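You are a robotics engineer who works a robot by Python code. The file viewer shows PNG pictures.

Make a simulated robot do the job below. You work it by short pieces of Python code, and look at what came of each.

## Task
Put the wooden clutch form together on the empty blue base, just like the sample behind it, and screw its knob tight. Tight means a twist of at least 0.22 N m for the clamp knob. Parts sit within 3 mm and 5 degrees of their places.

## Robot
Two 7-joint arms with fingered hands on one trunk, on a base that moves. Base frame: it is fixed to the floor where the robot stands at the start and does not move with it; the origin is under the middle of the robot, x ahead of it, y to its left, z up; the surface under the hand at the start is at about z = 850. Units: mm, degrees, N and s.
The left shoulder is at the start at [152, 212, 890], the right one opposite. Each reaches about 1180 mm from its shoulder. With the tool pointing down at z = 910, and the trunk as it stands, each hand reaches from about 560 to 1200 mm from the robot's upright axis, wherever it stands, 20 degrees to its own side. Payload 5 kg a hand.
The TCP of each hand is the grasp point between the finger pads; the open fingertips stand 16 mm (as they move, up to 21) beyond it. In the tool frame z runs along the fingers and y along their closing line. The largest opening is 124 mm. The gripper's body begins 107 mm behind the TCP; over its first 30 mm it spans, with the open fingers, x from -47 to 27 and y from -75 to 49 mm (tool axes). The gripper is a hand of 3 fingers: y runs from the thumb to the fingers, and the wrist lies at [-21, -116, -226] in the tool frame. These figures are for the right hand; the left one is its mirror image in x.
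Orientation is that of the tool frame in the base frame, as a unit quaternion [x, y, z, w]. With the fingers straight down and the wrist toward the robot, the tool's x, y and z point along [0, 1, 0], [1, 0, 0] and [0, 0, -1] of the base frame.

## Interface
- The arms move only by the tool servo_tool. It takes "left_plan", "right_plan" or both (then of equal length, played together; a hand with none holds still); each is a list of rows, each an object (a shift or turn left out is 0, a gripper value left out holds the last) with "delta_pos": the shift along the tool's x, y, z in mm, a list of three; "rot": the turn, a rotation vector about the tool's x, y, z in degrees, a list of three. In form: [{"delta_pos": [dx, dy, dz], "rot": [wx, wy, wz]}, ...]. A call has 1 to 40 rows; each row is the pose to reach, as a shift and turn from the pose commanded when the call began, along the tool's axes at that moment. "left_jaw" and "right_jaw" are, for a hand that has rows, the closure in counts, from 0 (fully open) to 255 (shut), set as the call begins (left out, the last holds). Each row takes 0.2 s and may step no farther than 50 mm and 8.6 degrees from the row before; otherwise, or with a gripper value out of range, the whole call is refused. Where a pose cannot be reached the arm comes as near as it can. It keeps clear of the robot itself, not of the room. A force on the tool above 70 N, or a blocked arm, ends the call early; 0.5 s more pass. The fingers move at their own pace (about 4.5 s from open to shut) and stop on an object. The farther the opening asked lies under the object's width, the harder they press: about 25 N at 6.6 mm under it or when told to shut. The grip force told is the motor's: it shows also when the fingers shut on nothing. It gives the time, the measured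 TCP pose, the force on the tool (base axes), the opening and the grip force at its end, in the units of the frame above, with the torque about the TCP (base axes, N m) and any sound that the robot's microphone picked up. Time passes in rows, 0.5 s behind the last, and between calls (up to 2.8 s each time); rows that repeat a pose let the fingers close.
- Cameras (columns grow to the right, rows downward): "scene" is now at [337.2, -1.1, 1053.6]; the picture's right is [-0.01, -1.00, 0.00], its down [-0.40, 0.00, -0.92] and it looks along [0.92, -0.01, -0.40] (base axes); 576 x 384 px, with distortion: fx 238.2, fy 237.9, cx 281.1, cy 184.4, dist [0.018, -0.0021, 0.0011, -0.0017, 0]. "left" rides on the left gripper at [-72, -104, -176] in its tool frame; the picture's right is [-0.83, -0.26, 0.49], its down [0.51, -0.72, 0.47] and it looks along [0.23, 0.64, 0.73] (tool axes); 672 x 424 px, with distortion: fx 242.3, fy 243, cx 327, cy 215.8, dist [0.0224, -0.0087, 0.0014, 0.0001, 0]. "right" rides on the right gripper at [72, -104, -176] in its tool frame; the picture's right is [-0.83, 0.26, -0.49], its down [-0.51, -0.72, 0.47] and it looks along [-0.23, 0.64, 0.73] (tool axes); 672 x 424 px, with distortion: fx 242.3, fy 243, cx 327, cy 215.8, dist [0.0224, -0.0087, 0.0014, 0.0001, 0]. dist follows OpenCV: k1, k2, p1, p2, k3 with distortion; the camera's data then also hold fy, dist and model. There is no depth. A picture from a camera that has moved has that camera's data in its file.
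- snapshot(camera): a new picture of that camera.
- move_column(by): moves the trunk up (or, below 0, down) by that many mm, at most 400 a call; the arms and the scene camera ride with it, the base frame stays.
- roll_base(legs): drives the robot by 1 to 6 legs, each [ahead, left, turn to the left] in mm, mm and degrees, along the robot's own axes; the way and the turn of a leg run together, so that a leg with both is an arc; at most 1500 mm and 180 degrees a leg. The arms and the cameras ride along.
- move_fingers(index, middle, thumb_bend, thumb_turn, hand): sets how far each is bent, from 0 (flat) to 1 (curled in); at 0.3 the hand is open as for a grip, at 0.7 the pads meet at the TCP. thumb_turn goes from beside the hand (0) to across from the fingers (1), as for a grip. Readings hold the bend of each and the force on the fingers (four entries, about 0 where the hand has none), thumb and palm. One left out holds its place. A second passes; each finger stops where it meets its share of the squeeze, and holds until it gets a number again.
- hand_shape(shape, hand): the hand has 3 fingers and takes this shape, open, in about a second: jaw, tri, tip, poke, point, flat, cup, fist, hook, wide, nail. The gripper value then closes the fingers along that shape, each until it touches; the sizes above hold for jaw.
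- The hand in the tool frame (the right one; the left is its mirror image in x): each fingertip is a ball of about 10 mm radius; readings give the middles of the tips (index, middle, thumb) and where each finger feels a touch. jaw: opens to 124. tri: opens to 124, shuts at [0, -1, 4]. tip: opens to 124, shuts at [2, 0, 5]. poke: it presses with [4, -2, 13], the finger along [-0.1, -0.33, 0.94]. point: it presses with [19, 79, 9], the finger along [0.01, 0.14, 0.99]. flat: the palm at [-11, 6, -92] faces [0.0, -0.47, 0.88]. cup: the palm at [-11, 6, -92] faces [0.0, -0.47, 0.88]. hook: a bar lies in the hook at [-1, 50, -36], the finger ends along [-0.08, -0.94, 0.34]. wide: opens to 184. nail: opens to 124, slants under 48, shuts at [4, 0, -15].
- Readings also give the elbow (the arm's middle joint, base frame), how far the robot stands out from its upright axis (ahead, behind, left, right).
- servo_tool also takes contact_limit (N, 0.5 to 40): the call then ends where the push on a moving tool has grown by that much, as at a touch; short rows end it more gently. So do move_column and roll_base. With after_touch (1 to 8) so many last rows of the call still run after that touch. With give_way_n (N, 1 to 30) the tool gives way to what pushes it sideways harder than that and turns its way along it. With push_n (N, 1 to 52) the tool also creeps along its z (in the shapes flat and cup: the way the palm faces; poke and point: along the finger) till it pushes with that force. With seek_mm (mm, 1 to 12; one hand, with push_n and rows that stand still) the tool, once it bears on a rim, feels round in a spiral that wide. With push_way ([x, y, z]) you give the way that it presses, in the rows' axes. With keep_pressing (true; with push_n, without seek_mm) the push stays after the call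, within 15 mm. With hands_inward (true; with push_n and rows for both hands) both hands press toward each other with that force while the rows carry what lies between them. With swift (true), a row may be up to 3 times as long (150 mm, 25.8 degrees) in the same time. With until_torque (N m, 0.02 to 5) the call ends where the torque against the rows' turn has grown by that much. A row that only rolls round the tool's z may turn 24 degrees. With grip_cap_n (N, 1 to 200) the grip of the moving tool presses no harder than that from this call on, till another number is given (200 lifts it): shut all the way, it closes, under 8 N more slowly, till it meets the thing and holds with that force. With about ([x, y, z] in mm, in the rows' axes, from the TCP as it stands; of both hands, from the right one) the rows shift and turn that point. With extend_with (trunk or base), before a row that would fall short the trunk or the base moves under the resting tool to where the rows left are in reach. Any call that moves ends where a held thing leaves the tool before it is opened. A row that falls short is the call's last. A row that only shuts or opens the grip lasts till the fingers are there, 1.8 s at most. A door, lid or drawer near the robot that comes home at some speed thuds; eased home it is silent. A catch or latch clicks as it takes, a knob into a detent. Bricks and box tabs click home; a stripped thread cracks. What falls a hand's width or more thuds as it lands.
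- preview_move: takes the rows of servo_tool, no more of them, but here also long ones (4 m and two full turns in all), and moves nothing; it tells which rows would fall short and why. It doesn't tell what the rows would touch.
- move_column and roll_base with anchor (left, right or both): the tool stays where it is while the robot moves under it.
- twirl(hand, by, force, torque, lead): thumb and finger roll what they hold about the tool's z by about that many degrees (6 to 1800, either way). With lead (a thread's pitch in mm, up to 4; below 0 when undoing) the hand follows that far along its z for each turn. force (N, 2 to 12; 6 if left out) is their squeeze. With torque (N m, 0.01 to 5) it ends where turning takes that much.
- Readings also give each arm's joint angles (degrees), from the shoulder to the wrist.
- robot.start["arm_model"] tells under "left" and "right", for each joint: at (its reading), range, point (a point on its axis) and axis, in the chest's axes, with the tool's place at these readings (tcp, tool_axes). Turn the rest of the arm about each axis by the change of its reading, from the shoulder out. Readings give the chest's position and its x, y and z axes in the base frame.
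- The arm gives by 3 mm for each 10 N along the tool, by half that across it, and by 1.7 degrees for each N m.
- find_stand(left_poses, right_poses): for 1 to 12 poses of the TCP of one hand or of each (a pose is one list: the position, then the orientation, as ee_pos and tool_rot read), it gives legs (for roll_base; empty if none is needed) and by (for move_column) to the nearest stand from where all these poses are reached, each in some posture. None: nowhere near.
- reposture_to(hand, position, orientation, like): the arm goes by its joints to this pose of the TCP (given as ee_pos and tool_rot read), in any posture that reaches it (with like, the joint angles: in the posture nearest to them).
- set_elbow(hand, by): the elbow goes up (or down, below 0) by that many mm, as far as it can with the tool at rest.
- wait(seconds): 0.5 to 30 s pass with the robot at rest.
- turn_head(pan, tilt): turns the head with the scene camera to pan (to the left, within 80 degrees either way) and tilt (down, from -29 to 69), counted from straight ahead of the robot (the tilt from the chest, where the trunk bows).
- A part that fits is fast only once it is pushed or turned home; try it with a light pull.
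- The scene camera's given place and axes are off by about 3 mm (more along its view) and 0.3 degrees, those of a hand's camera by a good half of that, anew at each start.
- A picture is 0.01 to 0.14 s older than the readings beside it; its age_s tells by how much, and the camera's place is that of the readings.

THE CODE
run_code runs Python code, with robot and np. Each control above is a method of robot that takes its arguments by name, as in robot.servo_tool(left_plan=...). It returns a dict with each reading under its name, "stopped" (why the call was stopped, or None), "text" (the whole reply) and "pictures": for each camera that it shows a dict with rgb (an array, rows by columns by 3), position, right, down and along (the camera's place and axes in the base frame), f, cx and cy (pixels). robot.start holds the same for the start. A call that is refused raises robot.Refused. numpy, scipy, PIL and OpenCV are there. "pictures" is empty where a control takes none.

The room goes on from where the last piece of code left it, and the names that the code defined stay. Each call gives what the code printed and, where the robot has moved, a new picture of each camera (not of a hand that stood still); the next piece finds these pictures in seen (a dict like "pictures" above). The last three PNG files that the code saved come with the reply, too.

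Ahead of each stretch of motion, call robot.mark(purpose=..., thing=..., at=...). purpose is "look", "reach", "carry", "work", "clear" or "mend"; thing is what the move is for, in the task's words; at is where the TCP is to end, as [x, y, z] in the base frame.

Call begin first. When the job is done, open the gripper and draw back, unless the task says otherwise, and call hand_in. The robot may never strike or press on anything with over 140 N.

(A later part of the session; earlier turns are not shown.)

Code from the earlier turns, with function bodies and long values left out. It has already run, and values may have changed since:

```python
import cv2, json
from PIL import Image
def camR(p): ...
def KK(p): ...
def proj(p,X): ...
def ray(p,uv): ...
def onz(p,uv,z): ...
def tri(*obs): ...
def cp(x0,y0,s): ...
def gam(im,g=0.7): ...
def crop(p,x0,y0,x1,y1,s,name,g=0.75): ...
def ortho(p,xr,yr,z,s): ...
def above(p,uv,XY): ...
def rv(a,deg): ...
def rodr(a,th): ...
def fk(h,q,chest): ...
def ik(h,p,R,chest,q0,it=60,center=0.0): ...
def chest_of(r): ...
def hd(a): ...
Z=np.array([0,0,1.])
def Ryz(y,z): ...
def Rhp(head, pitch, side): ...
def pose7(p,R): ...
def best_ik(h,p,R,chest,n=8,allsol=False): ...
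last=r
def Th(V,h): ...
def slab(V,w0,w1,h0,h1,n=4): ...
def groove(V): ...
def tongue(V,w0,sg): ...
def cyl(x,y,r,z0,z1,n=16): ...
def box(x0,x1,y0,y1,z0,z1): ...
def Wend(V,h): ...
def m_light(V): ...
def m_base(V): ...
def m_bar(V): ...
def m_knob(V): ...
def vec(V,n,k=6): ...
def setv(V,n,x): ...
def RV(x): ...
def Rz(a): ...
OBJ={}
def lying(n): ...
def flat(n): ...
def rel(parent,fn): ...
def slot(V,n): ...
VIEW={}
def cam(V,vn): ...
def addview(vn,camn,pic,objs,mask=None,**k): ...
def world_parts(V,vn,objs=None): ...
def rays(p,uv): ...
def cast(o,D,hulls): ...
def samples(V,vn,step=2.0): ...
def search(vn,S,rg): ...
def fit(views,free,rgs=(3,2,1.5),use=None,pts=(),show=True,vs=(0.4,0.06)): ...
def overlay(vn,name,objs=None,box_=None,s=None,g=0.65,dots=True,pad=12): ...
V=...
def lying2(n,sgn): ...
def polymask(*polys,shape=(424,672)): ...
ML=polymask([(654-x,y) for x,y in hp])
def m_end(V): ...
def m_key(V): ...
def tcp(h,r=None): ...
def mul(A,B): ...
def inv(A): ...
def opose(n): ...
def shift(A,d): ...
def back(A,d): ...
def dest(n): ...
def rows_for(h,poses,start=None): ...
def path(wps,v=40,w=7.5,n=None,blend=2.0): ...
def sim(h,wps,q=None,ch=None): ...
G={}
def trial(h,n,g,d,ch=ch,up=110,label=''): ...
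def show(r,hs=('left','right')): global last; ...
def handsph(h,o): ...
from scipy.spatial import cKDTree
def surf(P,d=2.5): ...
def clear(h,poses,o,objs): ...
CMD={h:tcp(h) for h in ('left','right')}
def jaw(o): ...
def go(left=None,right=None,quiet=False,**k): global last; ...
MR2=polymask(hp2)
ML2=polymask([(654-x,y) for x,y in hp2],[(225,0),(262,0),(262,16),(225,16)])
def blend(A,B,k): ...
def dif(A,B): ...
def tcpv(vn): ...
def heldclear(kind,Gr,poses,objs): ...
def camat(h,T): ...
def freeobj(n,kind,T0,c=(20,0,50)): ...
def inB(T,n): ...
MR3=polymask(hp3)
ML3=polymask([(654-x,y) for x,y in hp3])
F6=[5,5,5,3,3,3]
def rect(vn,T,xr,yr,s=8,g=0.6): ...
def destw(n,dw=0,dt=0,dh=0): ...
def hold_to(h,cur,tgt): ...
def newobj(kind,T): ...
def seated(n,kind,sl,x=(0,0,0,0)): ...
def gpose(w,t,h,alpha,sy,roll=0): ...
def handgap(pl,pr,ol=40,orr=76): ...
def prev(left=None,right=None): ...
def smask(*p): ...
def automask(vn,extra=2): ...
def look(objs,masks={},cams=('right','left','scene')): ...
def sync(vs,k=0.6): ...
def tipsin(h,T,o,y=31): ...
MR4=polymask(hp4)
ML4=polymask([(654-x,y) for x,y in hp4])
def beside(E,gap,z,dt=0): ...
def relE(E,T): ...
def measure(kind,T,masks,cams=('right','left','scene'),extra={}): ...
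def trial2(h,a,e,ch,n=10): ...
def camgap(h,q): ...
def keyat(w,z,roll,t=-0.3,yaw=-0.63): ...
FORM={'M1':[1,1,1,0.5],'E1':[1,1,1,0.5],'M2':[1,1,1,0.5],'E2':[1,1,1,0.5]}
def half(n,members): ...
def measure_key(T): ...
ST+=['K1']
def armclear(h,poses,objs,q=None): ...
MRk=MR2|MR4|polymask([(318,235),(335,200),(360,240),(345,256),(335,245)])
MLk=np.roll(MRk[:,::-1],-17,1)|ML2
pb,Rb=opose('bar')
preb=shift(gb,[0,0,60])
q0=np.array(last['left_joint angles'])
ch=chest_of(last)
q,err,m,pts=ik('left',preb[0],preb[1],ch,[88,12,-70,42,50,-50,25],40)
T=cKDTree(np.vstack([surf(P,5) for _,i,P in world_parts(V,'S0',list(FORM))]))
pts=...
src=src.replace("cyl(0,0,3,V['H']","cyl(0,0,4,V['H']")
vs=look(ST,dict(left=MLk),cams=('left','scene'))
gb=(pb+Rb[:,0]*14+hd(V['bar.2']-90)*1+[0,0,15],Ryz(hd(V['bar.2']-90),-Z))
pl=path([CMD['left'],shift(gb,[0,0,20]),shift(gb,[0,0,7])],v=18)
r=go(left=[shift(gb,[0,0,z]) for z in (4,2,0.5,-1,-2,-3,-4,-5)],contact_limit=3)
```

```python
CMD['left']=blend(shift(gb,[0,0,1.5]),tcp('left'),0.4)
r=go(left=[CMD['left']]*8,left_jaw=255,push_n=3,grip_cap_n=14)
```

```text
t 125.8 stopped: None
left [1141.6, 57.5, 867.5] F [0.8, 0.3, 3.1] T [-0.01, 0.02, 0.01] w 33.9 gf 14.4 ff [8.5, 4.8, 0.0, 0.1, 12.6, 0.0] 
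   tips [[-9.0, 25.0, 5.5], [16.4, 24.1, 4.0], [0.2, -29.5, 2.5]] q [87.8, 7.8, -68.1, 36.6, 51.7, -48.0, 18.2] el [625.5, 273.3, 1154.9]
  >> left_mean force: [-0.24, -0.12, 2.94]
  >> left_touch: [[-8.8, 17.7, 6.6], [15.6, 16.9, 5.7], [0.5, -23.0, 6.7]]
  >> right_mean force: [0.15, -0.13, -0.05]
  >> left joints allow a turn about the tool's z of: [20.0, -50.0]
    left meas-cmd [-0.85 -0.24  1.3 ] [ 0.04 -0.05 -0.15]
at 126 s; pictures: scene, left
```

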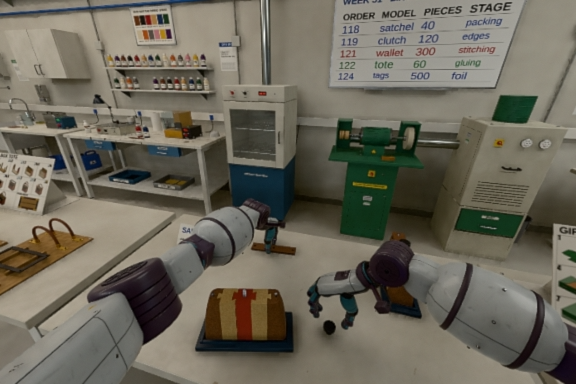

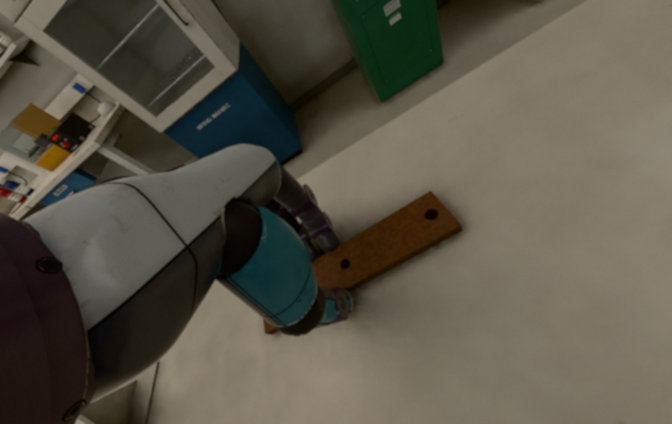

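```python
CMD['left']=blend(CMD['left'],tcp('left'),0.3)
G['bar']=mul(inv(opose('bar')),CMD['left']);a=CMD['left']
Rk=Ryz(hd(60),-Z);gk=(opose('knob')[0]+[0,0,21.5]-Rk@[-2,-0.7,4.5],Rk)
pl=[shift(a,[0,0,z]) for z in (3,8,15,23,31,39)]
pr=path([CMD['right'],gk],v=10,n=6);print(len(pr))
robot.mark(purpose='carry',thing='top bar of the clutch form',at=list(map(float,mul(dest('bar'),G['bar'])[0])))
r=go(pl,pr)
ST.remove('bar')
MLb=ML3|ML4
o=newobj('bar',mul(tcp('left'),inv(G['bar'])));freeobj(o,'bar',mul(tcp('left'),inv(G['bar'])),(0,0,5))
vs=look(ST+[o],dict(right=MRk,left=MLb))
fit(vs,{o:F6},rgs=(3,2,1.5),show=2)
overlay(vs[1],'a.png',[o],g=0.5);
print(mul(inv(tcpv(vs[0])),shift(opose('knob'),[0,0,21.5]))[0])
```

```text
6
t 127.5 stopped: None
left [1142.1, 56.3, 904.5] F [0.4, 0.9, -0.1] T [0.01, -0.01, -0.01] w 26.2 gf 14.0 ff [3.1, 3.2, 0.1, 0.0, 6.5, 0.1] 
   tips [[-9.0, 18.0, 3.2], [16.1, 21.6, 4.0], [-0.1, -21.7, 1.8]] q [89.2, 9.4, -67.3, 40.9, 51.0, -51.7, 19.7] el [628.7, 283.7, 1168.9]
right [773.1, -118.3, 876.5] F [0.6, -0.5, 0.6] T [-0.01, 0.0, 0.01] w 57.4 gf 0.0 ff [0.1, 0.0, 0.0, 0.0, 0.1, 0.0] 
   tips [[7.4, 38.4, 4.7], [-15.6, 39.6, 5.0], [-0.5, -38.7, 4.3]] q [63.6, 51.1, -58.1, 107.8, 71.7, -56.3, -14.3] el [414.3, -537.3, 1098.8]
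  >> left_touch: [[-14.0, 17.7, 14.9], [22.3, 18.3, 14.3], [8.4, -22.2, 14.0]]
  >> left joints allow a turn about the tool's z of: [30.0, -50.0]
  >> right joints allow a turn about the tool's z of: [110.0, -170.0]
    left meas-cmd [-0.09 -1.36 -1.09] [ 0.03 -0.04 -0.1 ]
    right meas-cmd [-1.07 -0.54  1.07] [ 0.28  0.16 -0.02]
n 1438 med px 0.135
o54 0.09(0.96) 0.45(0.62) -4.88(0.84) 2.60(0.55) -3.17(1.01) 1.23(0.42); v_R34 0.96(0.19) 0.23(0.25) 0.08(0.19) 0.11(0.05) 0.01(0.04) -0.04(0.04); v_L34 0.25(0.64) 0.76(0.54) -0.09(0.69) -0.11(0.11) 0.03(0.12) 0.03(0.13); v_S34 0.02(0.59) 0.12(0.59) -0.47(0.51) 0.02(0.05) -0.03(0.04) -0.06(0.05)
a.png L34 (302, 181, 473, 301) 8
[-2.16  0.08  4.92]
at 127 s; pictures: scene, right, left, a.png
```

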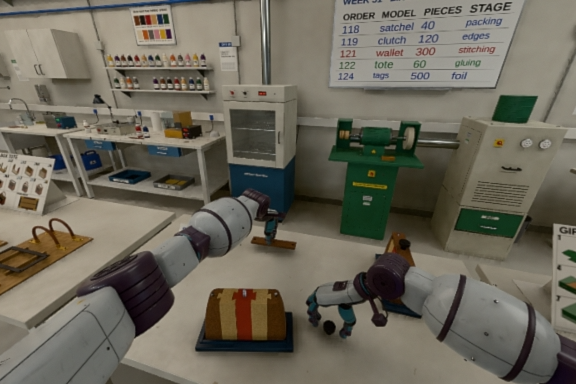

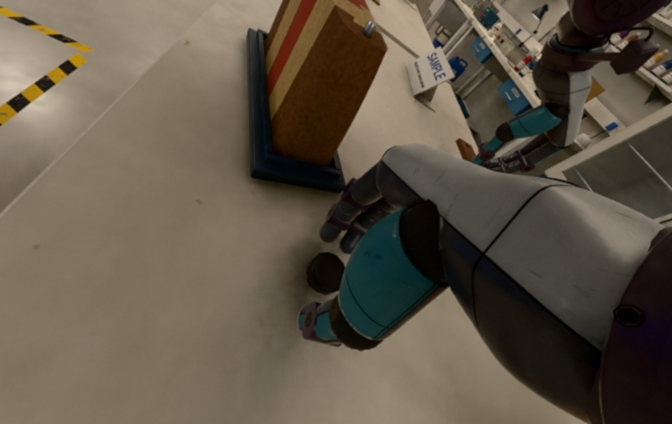

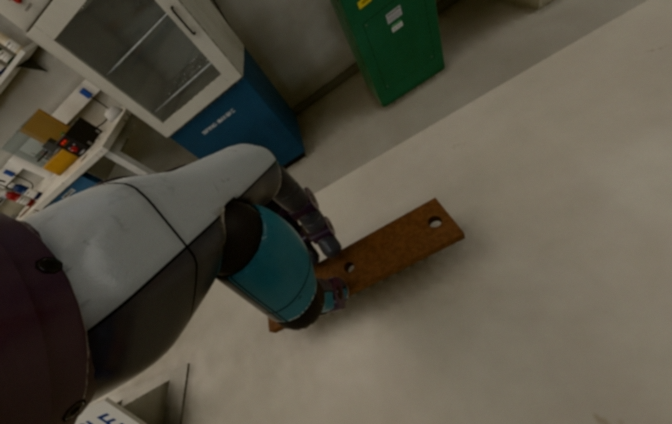

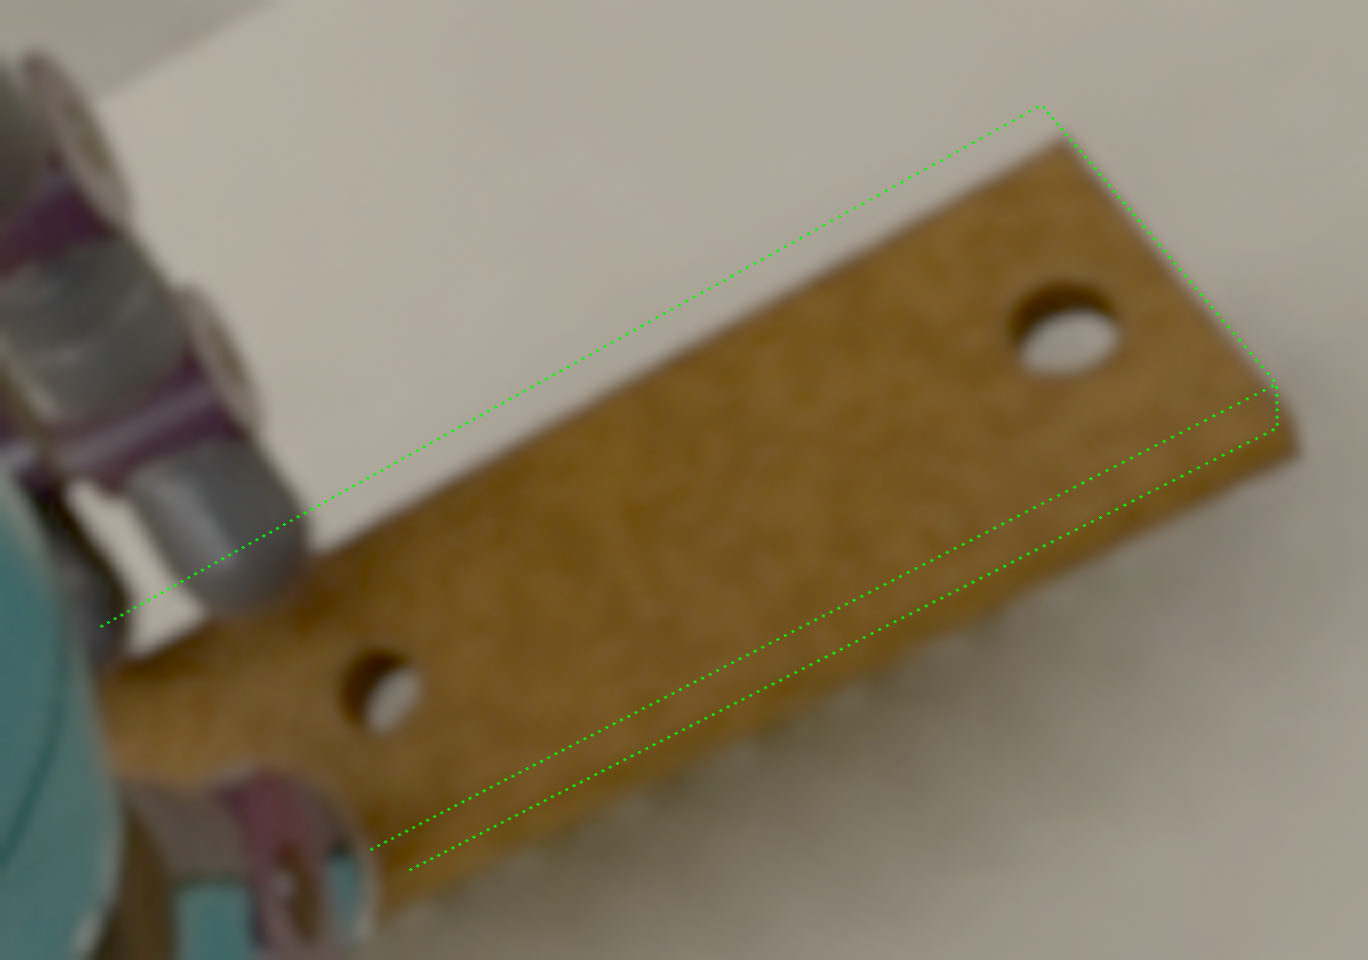

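```python
freeobj(o,'bar',shift(mul(tcp('left'),inv(G['bar'])),[0,0,-8]),(0,0,5))
k=cp(302,181,8)
fit(vs,{o:F6},rgs=(4,3,2,1.5),pts=[(vs[1],o,[0,0,10.2],k(382,693),0.3),(vs[1],o,[-82,0,10.2],k(1066,330),0.3)])
A=mul(inv(opose(o)),tcpv(vs[1]));print(np.array(last['left_touch'])@A[1].T+A[0],np.array(last['left_fingertips'])@A[1].T+A[0])
overlay(vs[1],'a.png',[o],g=0.5,pad=45);
crop(VIEW[vs[2]]['pic'],240,205,310,265,14,'b.png')
```

```text
n 1499 med px 0.124
o54 -1.25(0.67) 0.78(0.58) 0.41(0.48) 0.41(0.33) -1.50(0.68) 0.12(0.26)
[[  1.03 -20.21  10.35]
 [ 37.34 -20.87  10.54]
 [ 23.5   19.64  11.82]] [[  6.16 -20.75  21.98]
 [ 31.25 -24.37  20.83]
 [ 15.14  18.9   24.1 ]]
a.png L34 (270, 152, 509, 338) 5
at 127 s; pictures: a.png, b.png
```

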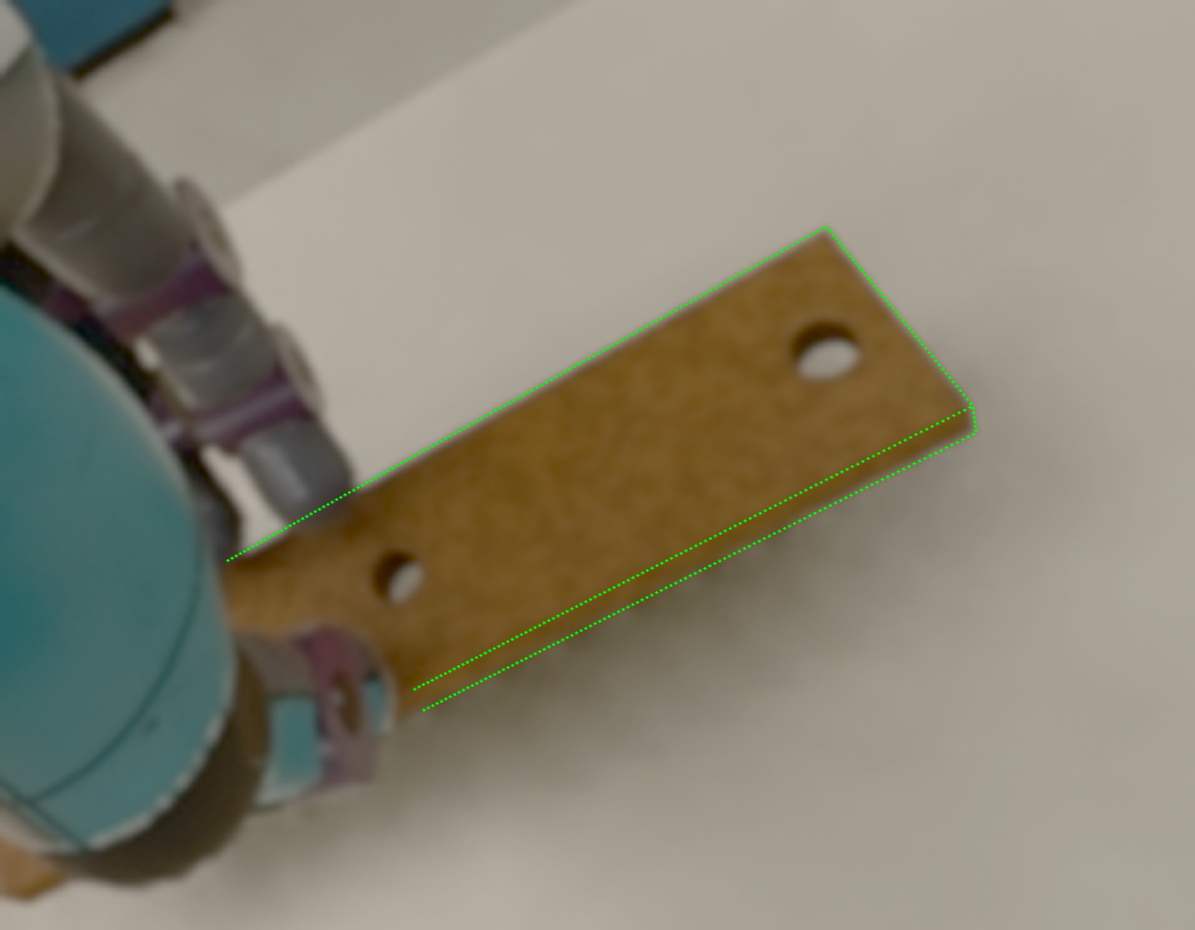

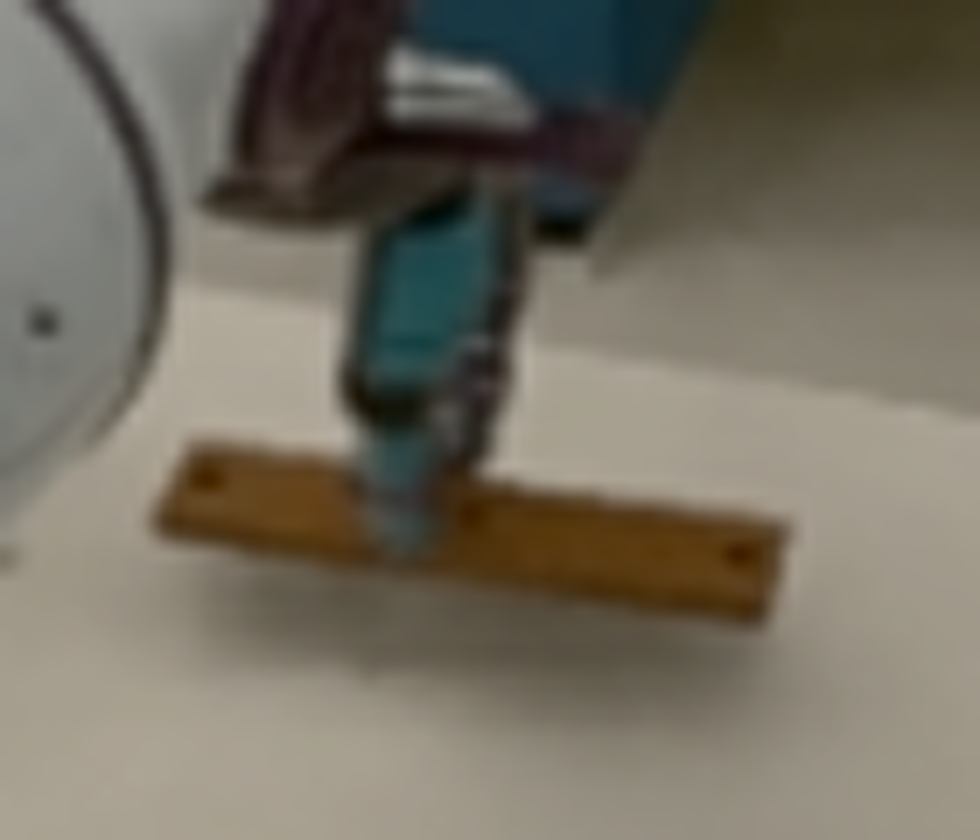

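```python
sync(vs,0.4)
drop=opose(o)[0][2]-V['zt'];print(drop)
a=CMD['left']
robot.mark(purpose='mend',thing='top bar of the clutch form',at=list(map(float,a[0]-[0,0,drop])))
r=go(left=[shift(a,[0,0,-drop*s]) for s in (0.15,0.4,0.65,0.85,0.96,1.0)])
a=CMD['left']
r=go(left=[a]*2+[shift(a,-Rb[:,0]*x+[0,0,z]) for x,z in ((0,2),(3,5),(7,8),(11,10))],left_jaw=jaw(56))
r=robot.hand_shape(shape='nail',hand='left');show(r,['left'])
```

```text
30.317133352652718
t 128.8 stopped: None
left [1142.5, 56.4, 874.8] F [-0.5, 0.1, -0.1] T [0.01, -0.02, 0.01] w 26.0 gf 13.8 ff [3.3, 3.2, 0.0, 0.0, 6.5, 0.1] 
   tips [[-9.0, 18.0, 3.2], [16.1, 21.6, 4.0], [-0.1, -21.7, 1.8]] q [87.8, 7.9, -66.9, 37.3, 50.8, -49.0, 18.1] el [628.9, 271.5, 1155.9]
  >> left_touch: [[-13.6, 18.0, 15.2], [22.7, 18.2, 13.9], [8.0, -21.9, 14.0]]
  >> left joints allow a turn about the tool's z of: [20.0, -50.0]
    left meas-cmd [ 0.14 -1.01 -0.28] [ 0.01  0.02 -0.11]
t 131.3 stopped: None
left [1139.1, 47.3, 882.3] F [-0.3, 1.1, -0.9] T [0.0, 0.02, -0.02] w 54.9 gf 0.1 ff [0.0, 0.0, 0.0, 0.0, 0.1, 0.1] 
   tips [[-9.3, 36.7, 5.6], [15.7, 37.1, 5.0], [-0.3, -39.0, 3.5]] q [88.1, 7.9, -66.9, 38.9, 49.9, -50.2, 19.6] el [627.6, 272.5, 1158.8]
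  >> left joints allow a turn about the tool's z of: [20.0, -50.0]
    left meas-cmd [-0.82  0.62 -2.78] [ 0.01  0.02 -0.11]
t 132.2 stopped: None
left [1139.2, 47.4, 882.3] F [-0.6, 0.6, 0.2] T [0.01, 0.01, 0.04] w 115.3 gf 0.2 ff [0.0, 0.1, 0.0, 0.0, 0.0, 0.0] 
   tips [[-0.8, 67.2, 3.8], [12.7, -3.6, -54.0], [-0.3, -70.1, 2.7]] q [88.1, 8.0, -66.9, 38.9, 49.9, -50.2, 19.6] el [627.6, 273.1, 1159.6]
at 132 s; pictures: scene, left
```

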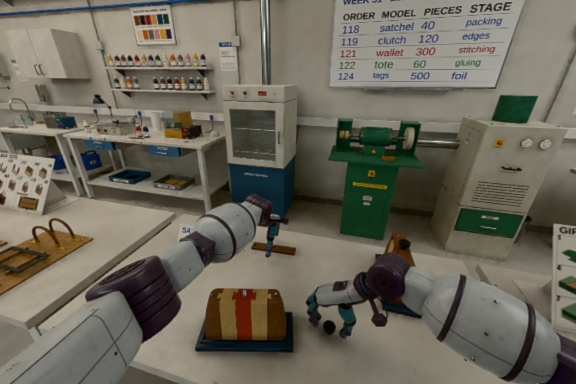

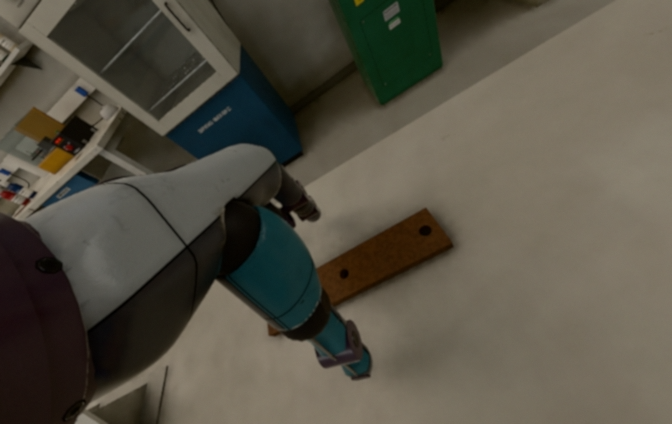

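```python
ST.append('bar')
for v in VIEW.values():
    if 'bar' in v['objs']: v['objs'].remove('bar')
vs=look(ST,dict(left=ML),cams=('left','scene'))
fit(vs,{'bar':[3,3,3]},rgs=(3,2,1.5),show=2);sync(vs,0.5)
r=go([CMD['left']]*12,[CMD['right']]*12,left_jaw=jaw(47),right_jaw=255)
```

```text
n 767 med px 0.122
bar 1137.96(0.63) 43.66(0.73) 76.68(0.18); v_L35 0.35(0.60) 0.54(0.57) 0.97(0.57) -0.07(0.11) 0.04(0.12) 0.01(0.13); v_S35 -0.01(0.59) -0.17(0.58) 0.04(0.49) -0.03(0.04) -0.03(0.04) -0.06(0.05)
t 141.8 stopped: None
left [1139.2, 47.4, 882.3] F [0.3, 0.8, 0.1] T [-0.02, 0.0, 0.03] w 48.5 gf 0.1 ff [0.1, 0.0, 0.1, 0.0, 0.1, 0.0] 
   tips [[-2.8, 32.6, -14.1], [12.5, -3.0, -57.0], [-2.1, -34.4, -16.4]] q [88.1, 7.9, -66.9, 38.9, 49.9, -50.2, 19.6] el [628.1, 271.9, 1157.1]
right [773.0, -118.3, 876.7] F [-0.2, -0.2, 0.0] T [0.02, -0.05, 0.01] w 23.6 gf 17.4 ff [13.1, 5.3, 0.1, 0.0, 17.6, 0.0] 
   tips [[8.0, 19.4, 5.6], [-14.8, 19.1, 4.7], [0.4, -27.4, 3.7]] q [63.7, 51.1, -58.0, 107.8, 71.7, -56.3, -14.3] el [414.3, -537.3, 1098.8]
  >> left_mean force: [0.1, 0.13, -0.02]
  >> right_mean force: [-0.12, 0.03, 0.25]
  >> right_touch: [[5.0, 12.9, 6.0], [-11.0, 13.4, 4.8], [-1.6, -20.6, 5.0]]
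  >> left joints allow a turn about the tool's z of: [20.0, -50.0]
  >> right joints allow a turn about the tool's z of: [110.0, -170.0]
    left meas-cmd [-0.81  0.07 -1.68] [-0.01  0.03 -0.07]
    right meas-cmd [-0.9  -0.3   1.02] [ 0.17  0.1  -0.  ]
at 142 s; pictures: scene, right, left
```

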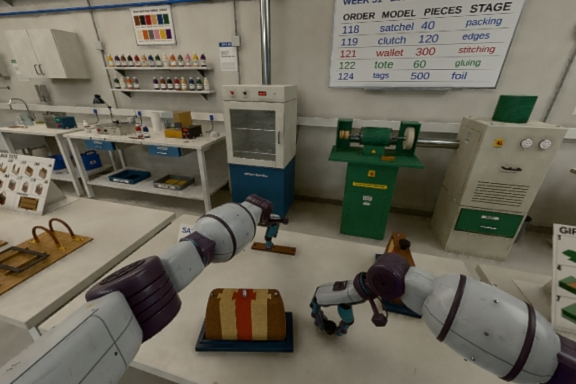

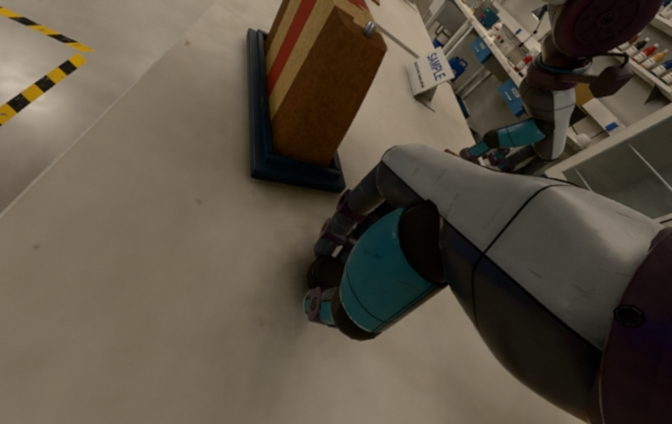

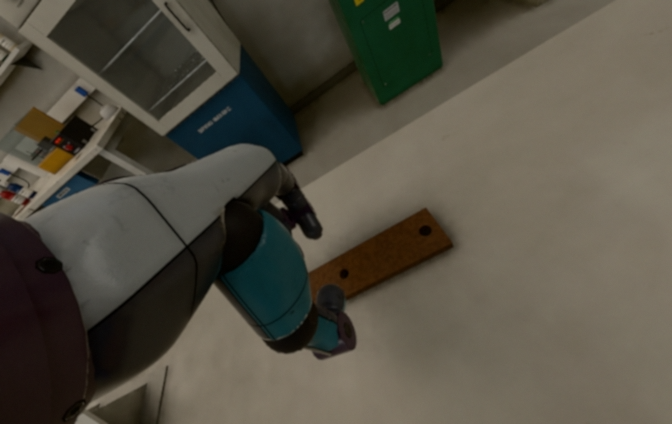

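```python
pb,Rb=opose('bar');Rg=Ryz(hd(V['bar.2']-90),-Z)
def nailat(z): return (pb+[0,0,z]-Rg@[-2.5,-0.9,-15.2],Rg)
print(armclear('left',[nailat(8)],list(FORM)))
robot.mark(purpose='mend',thing='top bar of the clutch form',at=list(map(float,nailat(9)[0])))
r=go(left=[nailat(z) for z in (44,39,34,29,24,20,17,14.5,12.5,11,10,9,8,7,6)],contact_limit=3)
print(tcp('left')[0]-nailat(0)[0])
```

```text
([39], array([ 87.,   5., -67.,  33.,  51., -46.,  17.]))
t 144.8 stopped: stopped in row 12 (left hand): the force on the tool changed by as much as was asked; the commanded pose now lies on the row's line, as far along as the tool got
left [1138.8, 46.0, 846.2] F [0.4, 0.0, 0.7] T [-0.01, -0.04, 0.0] w 47.8 gf 0.2 ff [0.9, 0.0, 0.0, 0.0, 0.0, 0.0] 
   tips [[-2.3, 32.7, -15.4], [12.5, -3.0, -57.0], [-2.1, -34.4, -16.4]] q [86.4, 5.8, -66.3, 34.2, 49.7, -46.7, 17.5] el [623.5, 255.6, 1144.1]
  >> left_touch: [[-8.1, 29.0, -4.1], -, -]
  >> right_touch: [[5.6, 12.9, 6.0], [-11.5, 13.1, 4.6], [0.3, -18.2, 5.3]]
  >> left joints allow a turn about the tool's z of: [20.0, -40.0]
  >> stopped in row 12 (left hand): the force on the tool changed by as much as was asked; the commanded pose now lies on the row's line, as far along as the tool got
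    left meas-cmd [-0.61  0.11  5.97] [ 0.07 -0.09  0.24]
[-0.61  0.11 11.97]
at 145 s; pictures: scene, left
```

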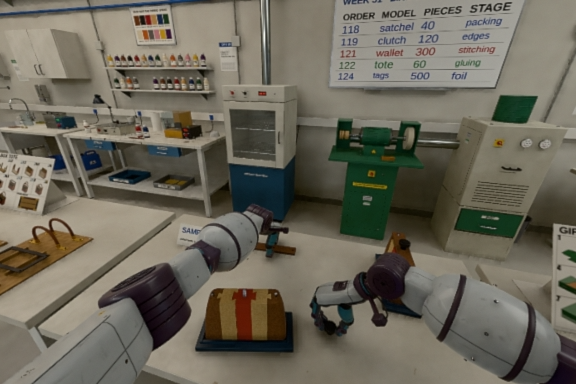

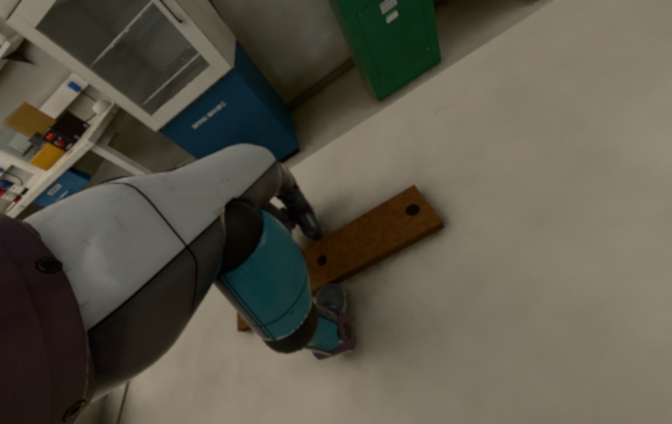

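```python
CMD['left']=blend(nailat(11.5),tcp('left'),0.4)
r=go(left=[CMD['left']]*8,left_jaw=255,push_n=4,grip_cap_n=6)
CMD['left']=blend(CMD['left'],tcp('left'),0.5)
a=CMD['left'];G['bar']=mul(inv(opose('bar')),a)
if r['left_finger forces'][0]>2 and r['left_finger forces'][4]>2 and r['left_gripper_force']>4:
    robot.mark(purpose='carry',thing='top bar of the clutch form',at=list(map(float,mul(dest('bar'),G['bar'])[0])))
    r=go(left=[shift(a,[0,0,z]) for z in (3,8,15,23,30)])
```

```text
t 147.6 stopped: None
left [1140.0, 47.3, 845.2] F [-1.0, 0.6, 4.2] T [-0.03, 0.04, -0.01] w 35.1 gf 5.8 ff [8.3, 0.1, 0.0, 0.0, 7.4, 0.1] 
   tips [[-3.9, 26.6, -15.3], [13.4, -2.1, -71.3], [-2.9, -28.9, -17.5]] q [86.4, 5.6, -66.2, 33.7, 49.8, -46.5, 17.3] el [624.7, 253.5, 1143.5]
  >> left_mean force: [-0.63, 1.05, 4.19]
  >> left_touch: [[-5.4, 20.4, -13.1], -, [-3.2, -20.2, -15.2]]
  >> right_mean force: [-0.1, 0.08, 0.68]
  >> right_touch: [[6.4, 13.5, 5.7], [-10.9, 12.7, 5.0], [0.0, -19.4, 5.0]]
  >> left joints allow a turn about the tool's z of: [20.0, -40.0]
    left meas-cmd [ 0.83  1.37 -0.72] [-0.12 -0.04  0.24]
t 148.9 stopped: None
left [1139.5, 46.1, 873.1] F [0.2, 0.0, -0.1] T [0.01, 0.01, 0.0] w 34.7 gf 5.9 ff [5.4, 0.1, 0.0, 0.0, 5.1, 0.0] 
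   tips [[-3.9, 26.6, -15.3], [13.4, -2.1, -71.3], [-2.1, -29.2, -15.9]] q [87.3, 7.2, -65.7, 37.8, 48.9, -49.6, 18.9] el [627.5, 266.5, 1152.4]
  >> left_touch: [[-3.4, 19.7, -13.5], -, [-3.2, -19.2, -13.9]]
  >> right_touch: [[4.9, 13.4, 6.3], [-11.6, 12.7, 5.0], [0.4, -18.7, 4.8]]
  >> left joints allow a turn about the tool's z of: [20.0, -50.0]
    left meas-cmd [-0.08 -0.52 -2.46] [ 0.1  -0.04  0.12]
at 149 s; pictures: scene, left
```

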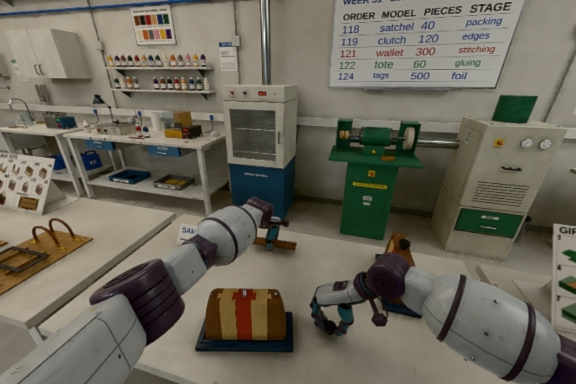

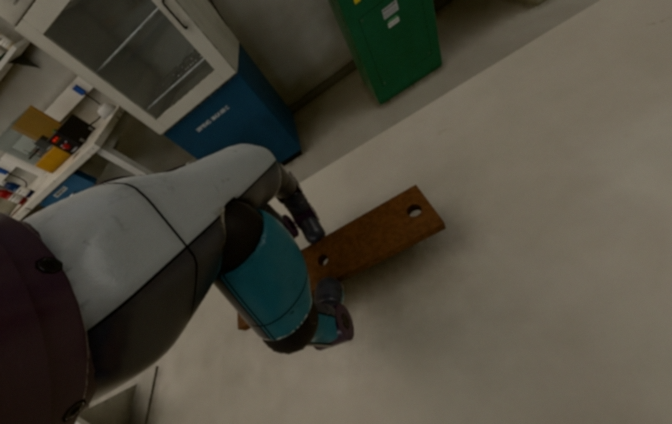

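```python
ST.remove('bar');ST.remove('knob')
G['knob']=mul(inv(opose('knob')),CMD['right'])
hn=[(0,205),(60,190),(150,170),(230,142),(265,146),(285,168),(305,195),(327,233),(320,243),(308,247),(313,280),(335,278),(345,295),(355,315),(353,340),(318,351),(300,352),(275,353),(255,325),(215,285),(170,340),(90,424),(0,424)]
MLn=polymask(hn)
def newbar(T):
    n='o%d'%len(OBJ);freeobj(n,'bar',T,(0,0,5));return n
o=newbar(mul(tcp('left'),inv(G['bar'])))
vs=look(ST+[o],dict(left=MLn),cams=('left','scene'));fit(vs,{o:[3,3,1.5,3,3,3]},rgs=(3,2,1.5));sync(vs,0.6)
G['bar']=mul(inv(opose(o)),CMD['left'])
def pins(): return [mul(opose(n),(np.array(p,float),np.eye(3)))[0] for n,p in (('E1',[V['wp'],0,V['H']]),('K1',[0,0,V['H']]),('E2',[V['wp'],0,V['H']]))]
def barat(z):
    a,s,b=pins();c=0.6*s+0.2*(a+b);d=a-b;return np.array([c[0],c[1],s[2]+z]),Rz(np.degrees(np.arctan2(d[1],d[0])))
print([barat(0)[1].T@(p-barat(0)[0]) for p in pins()])
el=mul(barat(34),G['bar']);a=CMD['left']
wl=[a,shift(a,[-30,5,70]),shift(el,[110,-10,15]),shift(el,[0,0,15]),el]
W3=(np.array([835,-80,995.]),CMD['right'][1])
pl=path(wl,v=30,w=5,blend=3);pr=path([CMD['right'],shift(CMD['right'],[0,0,40]),W3],v=20,n=len(pl))
print(len(pl),armclear('left',pl,list(FORM)),heldclear('bar',G['bar'],pl,['K1','E1']),min(handgap(pl,pr,36,30)))
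if prev(pl,pr): r=go(pl,pr)
```

```text
n 650 med px 0.111
o55 1.84(0.76) -0.92(0.71) -1.37(0.63) -0.16(0.36) -0.62(1.03) -0.70(0.30)
[array([82.25, -0.01, -0.11]), array([0.1 , 0.01, 0.  ]), array([-82.55,  -0.01,   0.15])]
18 ([59, 65, 76, 87, 97, 104, 112, 119, 129, 141, 153, 163, 172, 180, 185, 188, 188, 185], array([ 79.,  43., -64., 123.,  39., -92.,  67.])) {'K1': (np.float64(10.0), 17), 'E1': (np.float64(25.1), 17), 'z': [880, 894, 915, 937, 954, 967, 979, 990, 1001, 1013, 1024, 1032, 1038, 1039, 1037, 1033, 1028, 1024]} 124
every row is in reach
t 153.0 stopped: None
left [775.6, 118.7, 1025.6] F [0.2, 0.0, -0.7] T [0.02, -0.03, 0.01] w 34.7 gf 6.2 ff [5.2, 0.1, 0.1, 0.1, 5.1, 0.0] 
   tips [[-3.9, 26.6, -15.3], [13.4, -2.1, -71.3], [-2.1, -29.2, -15.9]] q [79.1, 43.3, -64.0, 123.2, 40.2, -91.9, 66.9] el [506.9, 542.8, 1148.5]
right [834.4, -80.5, 996.0] F [0.4, -0.3, -0.2] T [-0.01, 0.0, 0.0] w 22.3 gf 17.7 ff [14.0, 6.5, 0.0, 0.0, 18.1, 0.0] 
   tips [[8.1, 18.9, 5.5], [-14.8, 19.1, 4.7], [0.4, -27.4, 3.7]] q [75.0, 44.1, -55.7, 103.2, 75.8, -67.1, -11.4] el [486.6, -495.2, 1129.3]
  >> left_touch: [[-4.0, 19.4, -14.7], -, [-2.9, -20.1, -14.0]]
  >> right_touch: [[4.3, 13.0, 5.6], [-12.3, 13.0, 5.8], [-1.3, -19.9, 5.2]]
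  >> left joints allow a turn about the tool's z of: [240.0, -90.0]
  >> right joints allow a turn about the tool's z of: [160.0, -170.0]
    left meas-cmd [-2.53 -0.09  2.56] [-0.25  0.39 -0.29]
    right meas-cmd [-0.6 -0.5  1. ] [ 0.17  0.1  -0.  ]
at 153 s; pictures: scene, right, left
```

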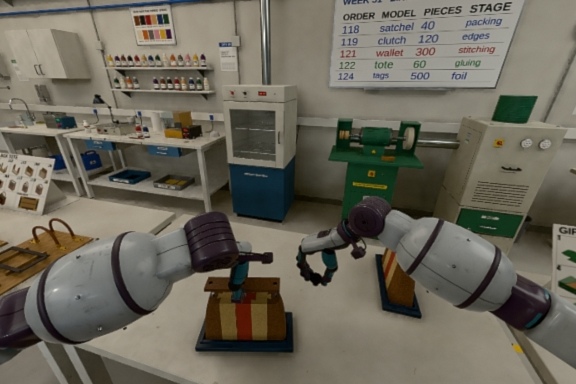

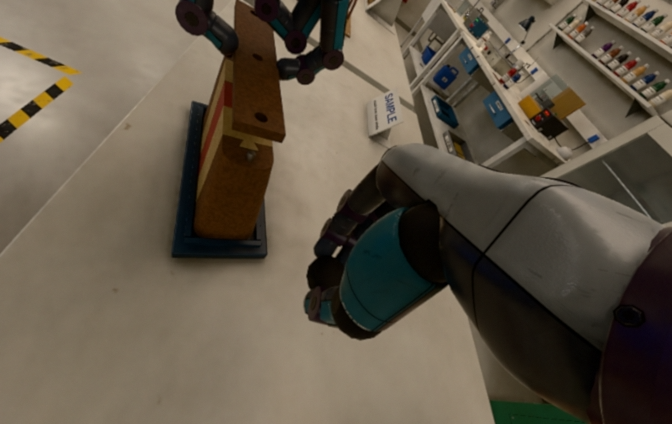

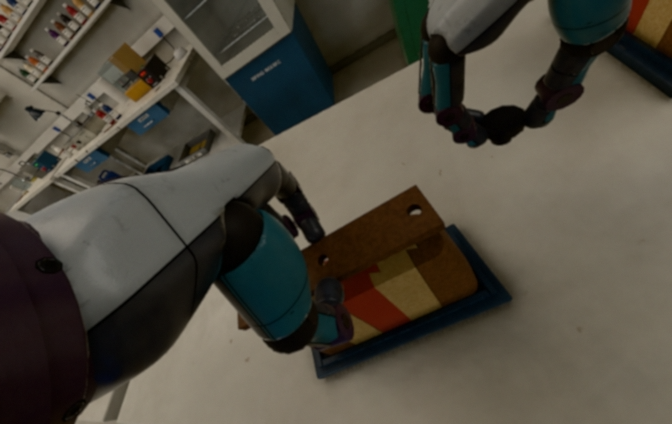

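```python
MRkn=MR3|polymask([(305,265),(315,240),(345,190),(350,290),(305,290)])
o=newbar(mul(tcp('left'),inv(G['bar'])))
vs=look(ST+[o],dict(left=MLn,right=MRkn|polymask([(175,0),(215,0),(240,35),(235,58),(180,35)],[(255,0),(350,0),(345,70),(305,85),(277,80),(277,55),(283,45)])))
fit(vs,{o:F6},rgs=(4,3,2,1.5,1.2),show=2)
def barrel(o): T=opose(o);print('tops in bar frame',[T[1].T@(p+[0,0,z]-T[0]) for p,z in zip(pins(),(9,24,9))],dif(T,barat(0)))
barrel(o)
overlay(vs[0],'a.png',[o,'B'],g=0.5);overlay(vs[1],'b.png',[o,'B'],g=0.5);overlay(vs[2],'c.png',[o,'B']);
```

```text
n 1948 med px 0.109
o56 0.08(0.16) 0.69(0.13) 1.13(0.26) 0.05(0.14) 0.07(0.54) 0.03(0.09); v_R37 0.86(0.21) 0.94(0.34) -0.12(0.31) 0.03(0.06) 0.02(0.04) -0.16(0.05); v_L37 0.47(0.21) -0.77(0.23) 0.49(0.29) -0.10(0.05) -0.04(0.05) 0.00(0.02); v_S37 -0.04(0.53) 0.00(0.56) 0.03(0.48) -0.02(0.05) -0.02(0.04) -0.05(0.04)
tops in bar frame [array([ 81.83,  -2.35, -28.49]), array([ -0.38,  -2.59, -13.68]), array([-82.97,  -3.12, -28.83])] (array([-2.47,  0.61, 37.7 ]), array([-0.2 ,  0.47, -0.27]))
a.png R37 (158, 27, 297, 270) 4
b.png L37 (224, 171, 524, 390) 4
c.png S37 (182, 264, 304, 364) 10
at 153 s; pictures: a.png, b.png, c.png
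```

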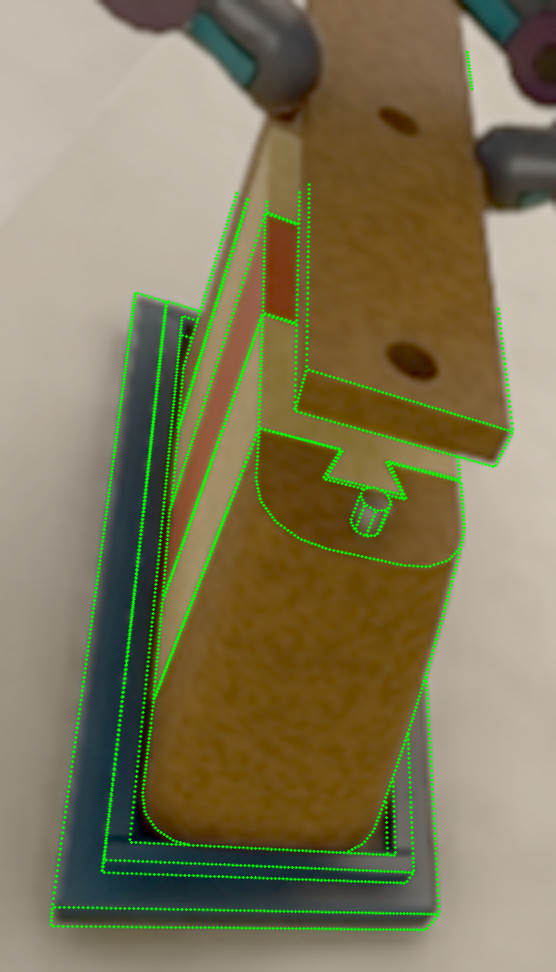

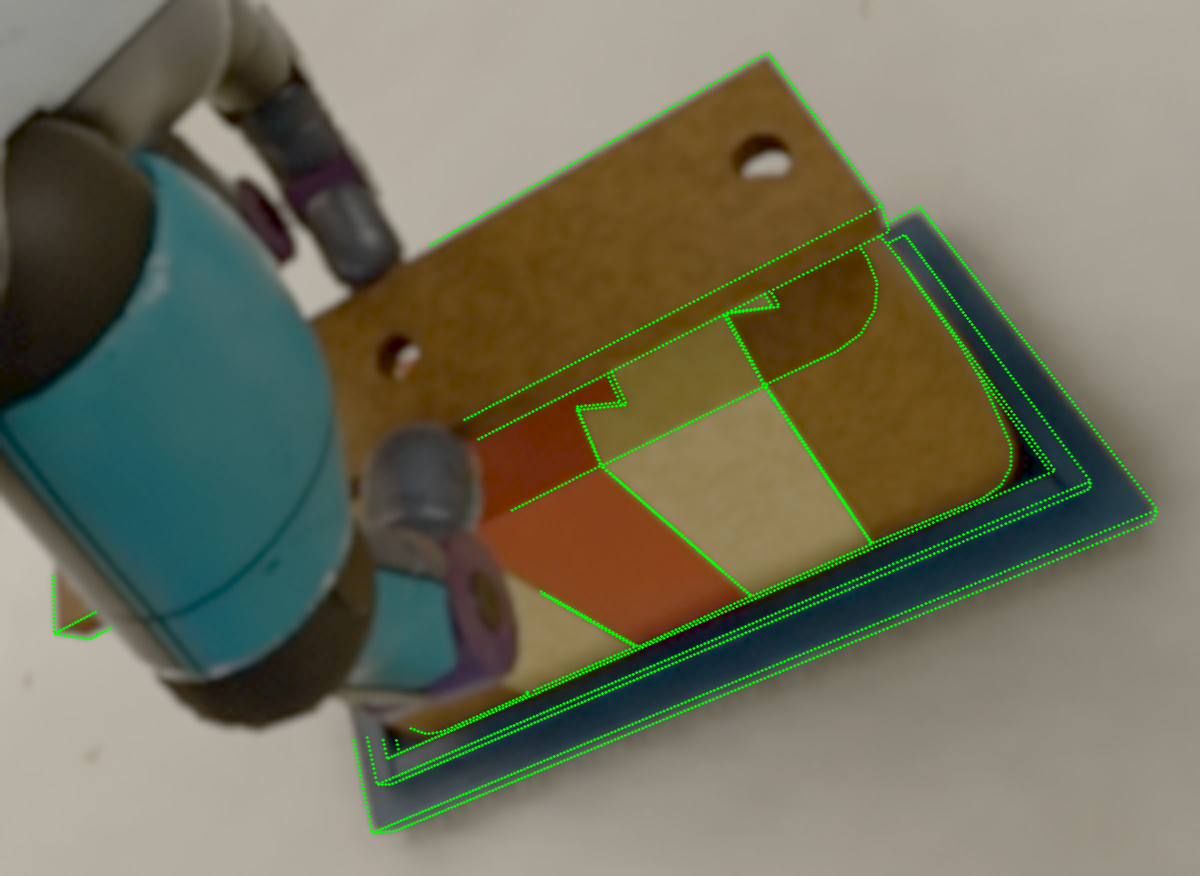

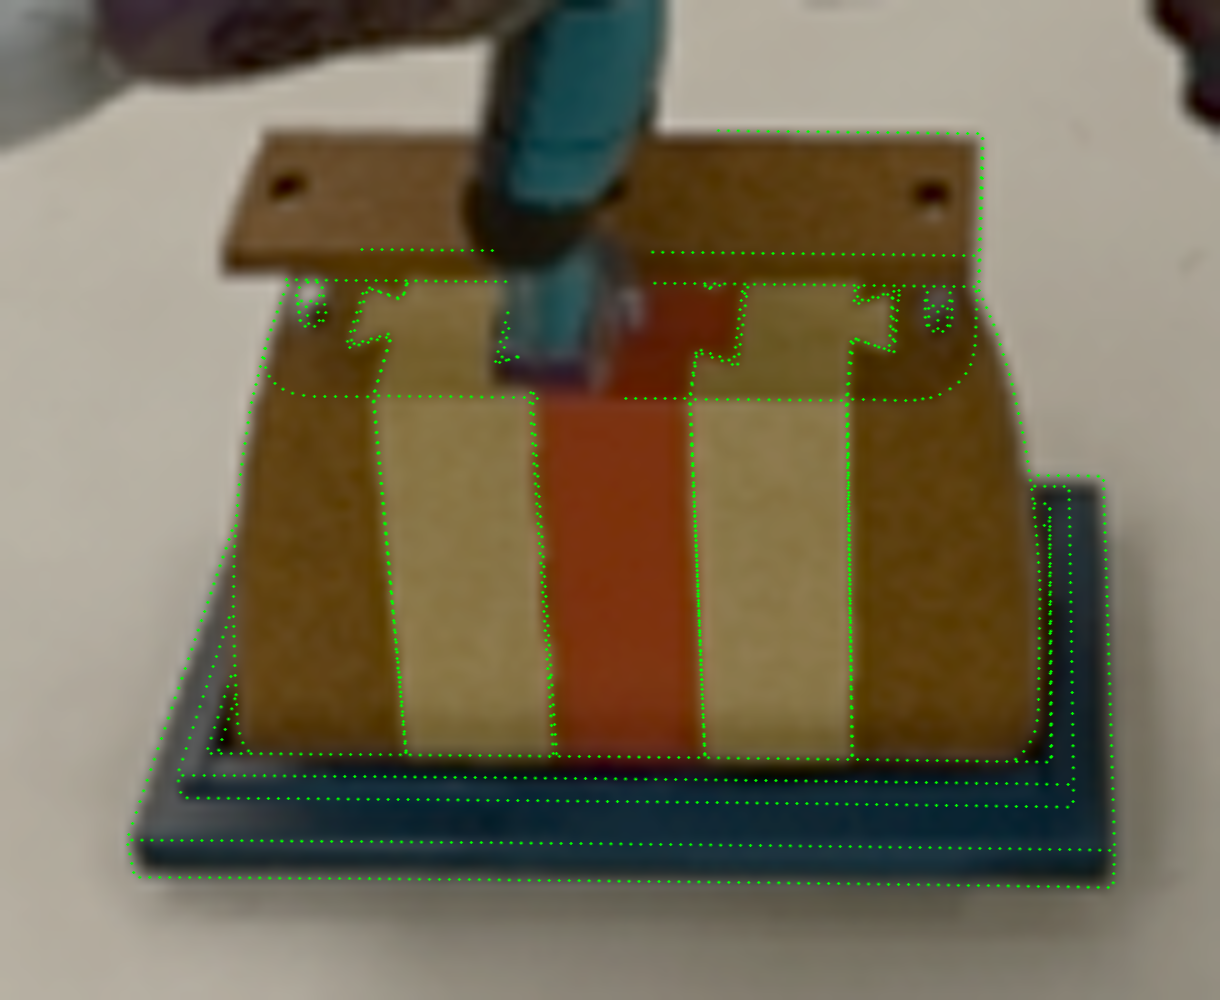

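```python
sync(vs);cur=opose(o)
r=go(left=[hold_to('left',cur,barat(z)) for z in (34,30,27.5)])
def measure_bar(T):
    o=newbar(T)
    c=cam(V,'R37');u=proj(c,T[0]+[0,0,10])-proj(c,opose('o56')[0]+[0,0,10])
    m=polymask(*[np.array(p)+u for p in ([(175,-40),(215,-40),(240,35),(235,58),(180,35)],[(255,-40),(350,-40),(345,70),(305,85),(277,80),(277,55),(283,45),(255,10)])])
    vs=look(ST+[o],dict(left=MLn,right=MRkn|m));fit(vs,{o:F6},rgs=(3,2,1.5,1.2));barrel(o)
    b=overlay(vs[1],None,box_=(295,175,485,310),g=0.5,s=7)
    for x in (0,-82):
        for a in np.linspace(0,6.28,24): u=proj(cam(V,vs[1]),mul(opose(o),(np.array([x+5*np.cos(a),5*np.sin(a),10.2]),np.eye(3)))[0]);cv2.circle(b,(int((u[0]-294.5)*7),int((u[1]-174.5)*7)),1,(255,0,0),-1)
    Image.fromarray(b).save('a.png');return o,vs
o,vs=measure_bar(barat(27.5))
```

```text
t 153.9 stopped: None
left [779.6, 117.1, 1014.9] F [0.3, 0.4, -0.7] T [0.01, -0.01, 0.0] w 34.7 gf 6.2 ff [5.1, 0.1, 0.0, 0.0, 4.9, 0.0] 
   tips [[-3.9, 26.6, -15.3], [13.4, -2.1, -71.3], [-3.1, -29.8, -15.9]] q [78.3, 43.0, -64.5, 122.7, 38.6, -91.3, 67.4] el [504.2, 542.5, 1138.8]
  >> left_touch: [[-4.7, 19.2, -14.6], -, [-3.7, -20.1, -13.8]]
  >> right_touch: [[3.9, 13.1, 6.0], [-11.4, 13.1, 6.7], [-0.9, -20.5, 4.8]]
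  >> left joints allow a turn about the tool's z of: [240.0, -90.0]
    left meas-cmd [ 0.16 -1.27  0.6 ] [-0.31  0.19  0.03]
n 1823 med px 0.111
o57 0.86(0.16) -1.23(0.12) -0.05(0.27) -0.57(0.16) -0.12(0.68) 1.12(0.10)
tops in bar frame [array([ 83.69,  -0.7 , -17.73]), array([ 1.41,  0.9 , -3.43]), array([-81.07,   2.53, -19.09])] (array([ 0.87, -1.28, 27.45]), array([-0.57, -0.12,  1.12]))
at 154 s; pictures: scene, left, a.png
```

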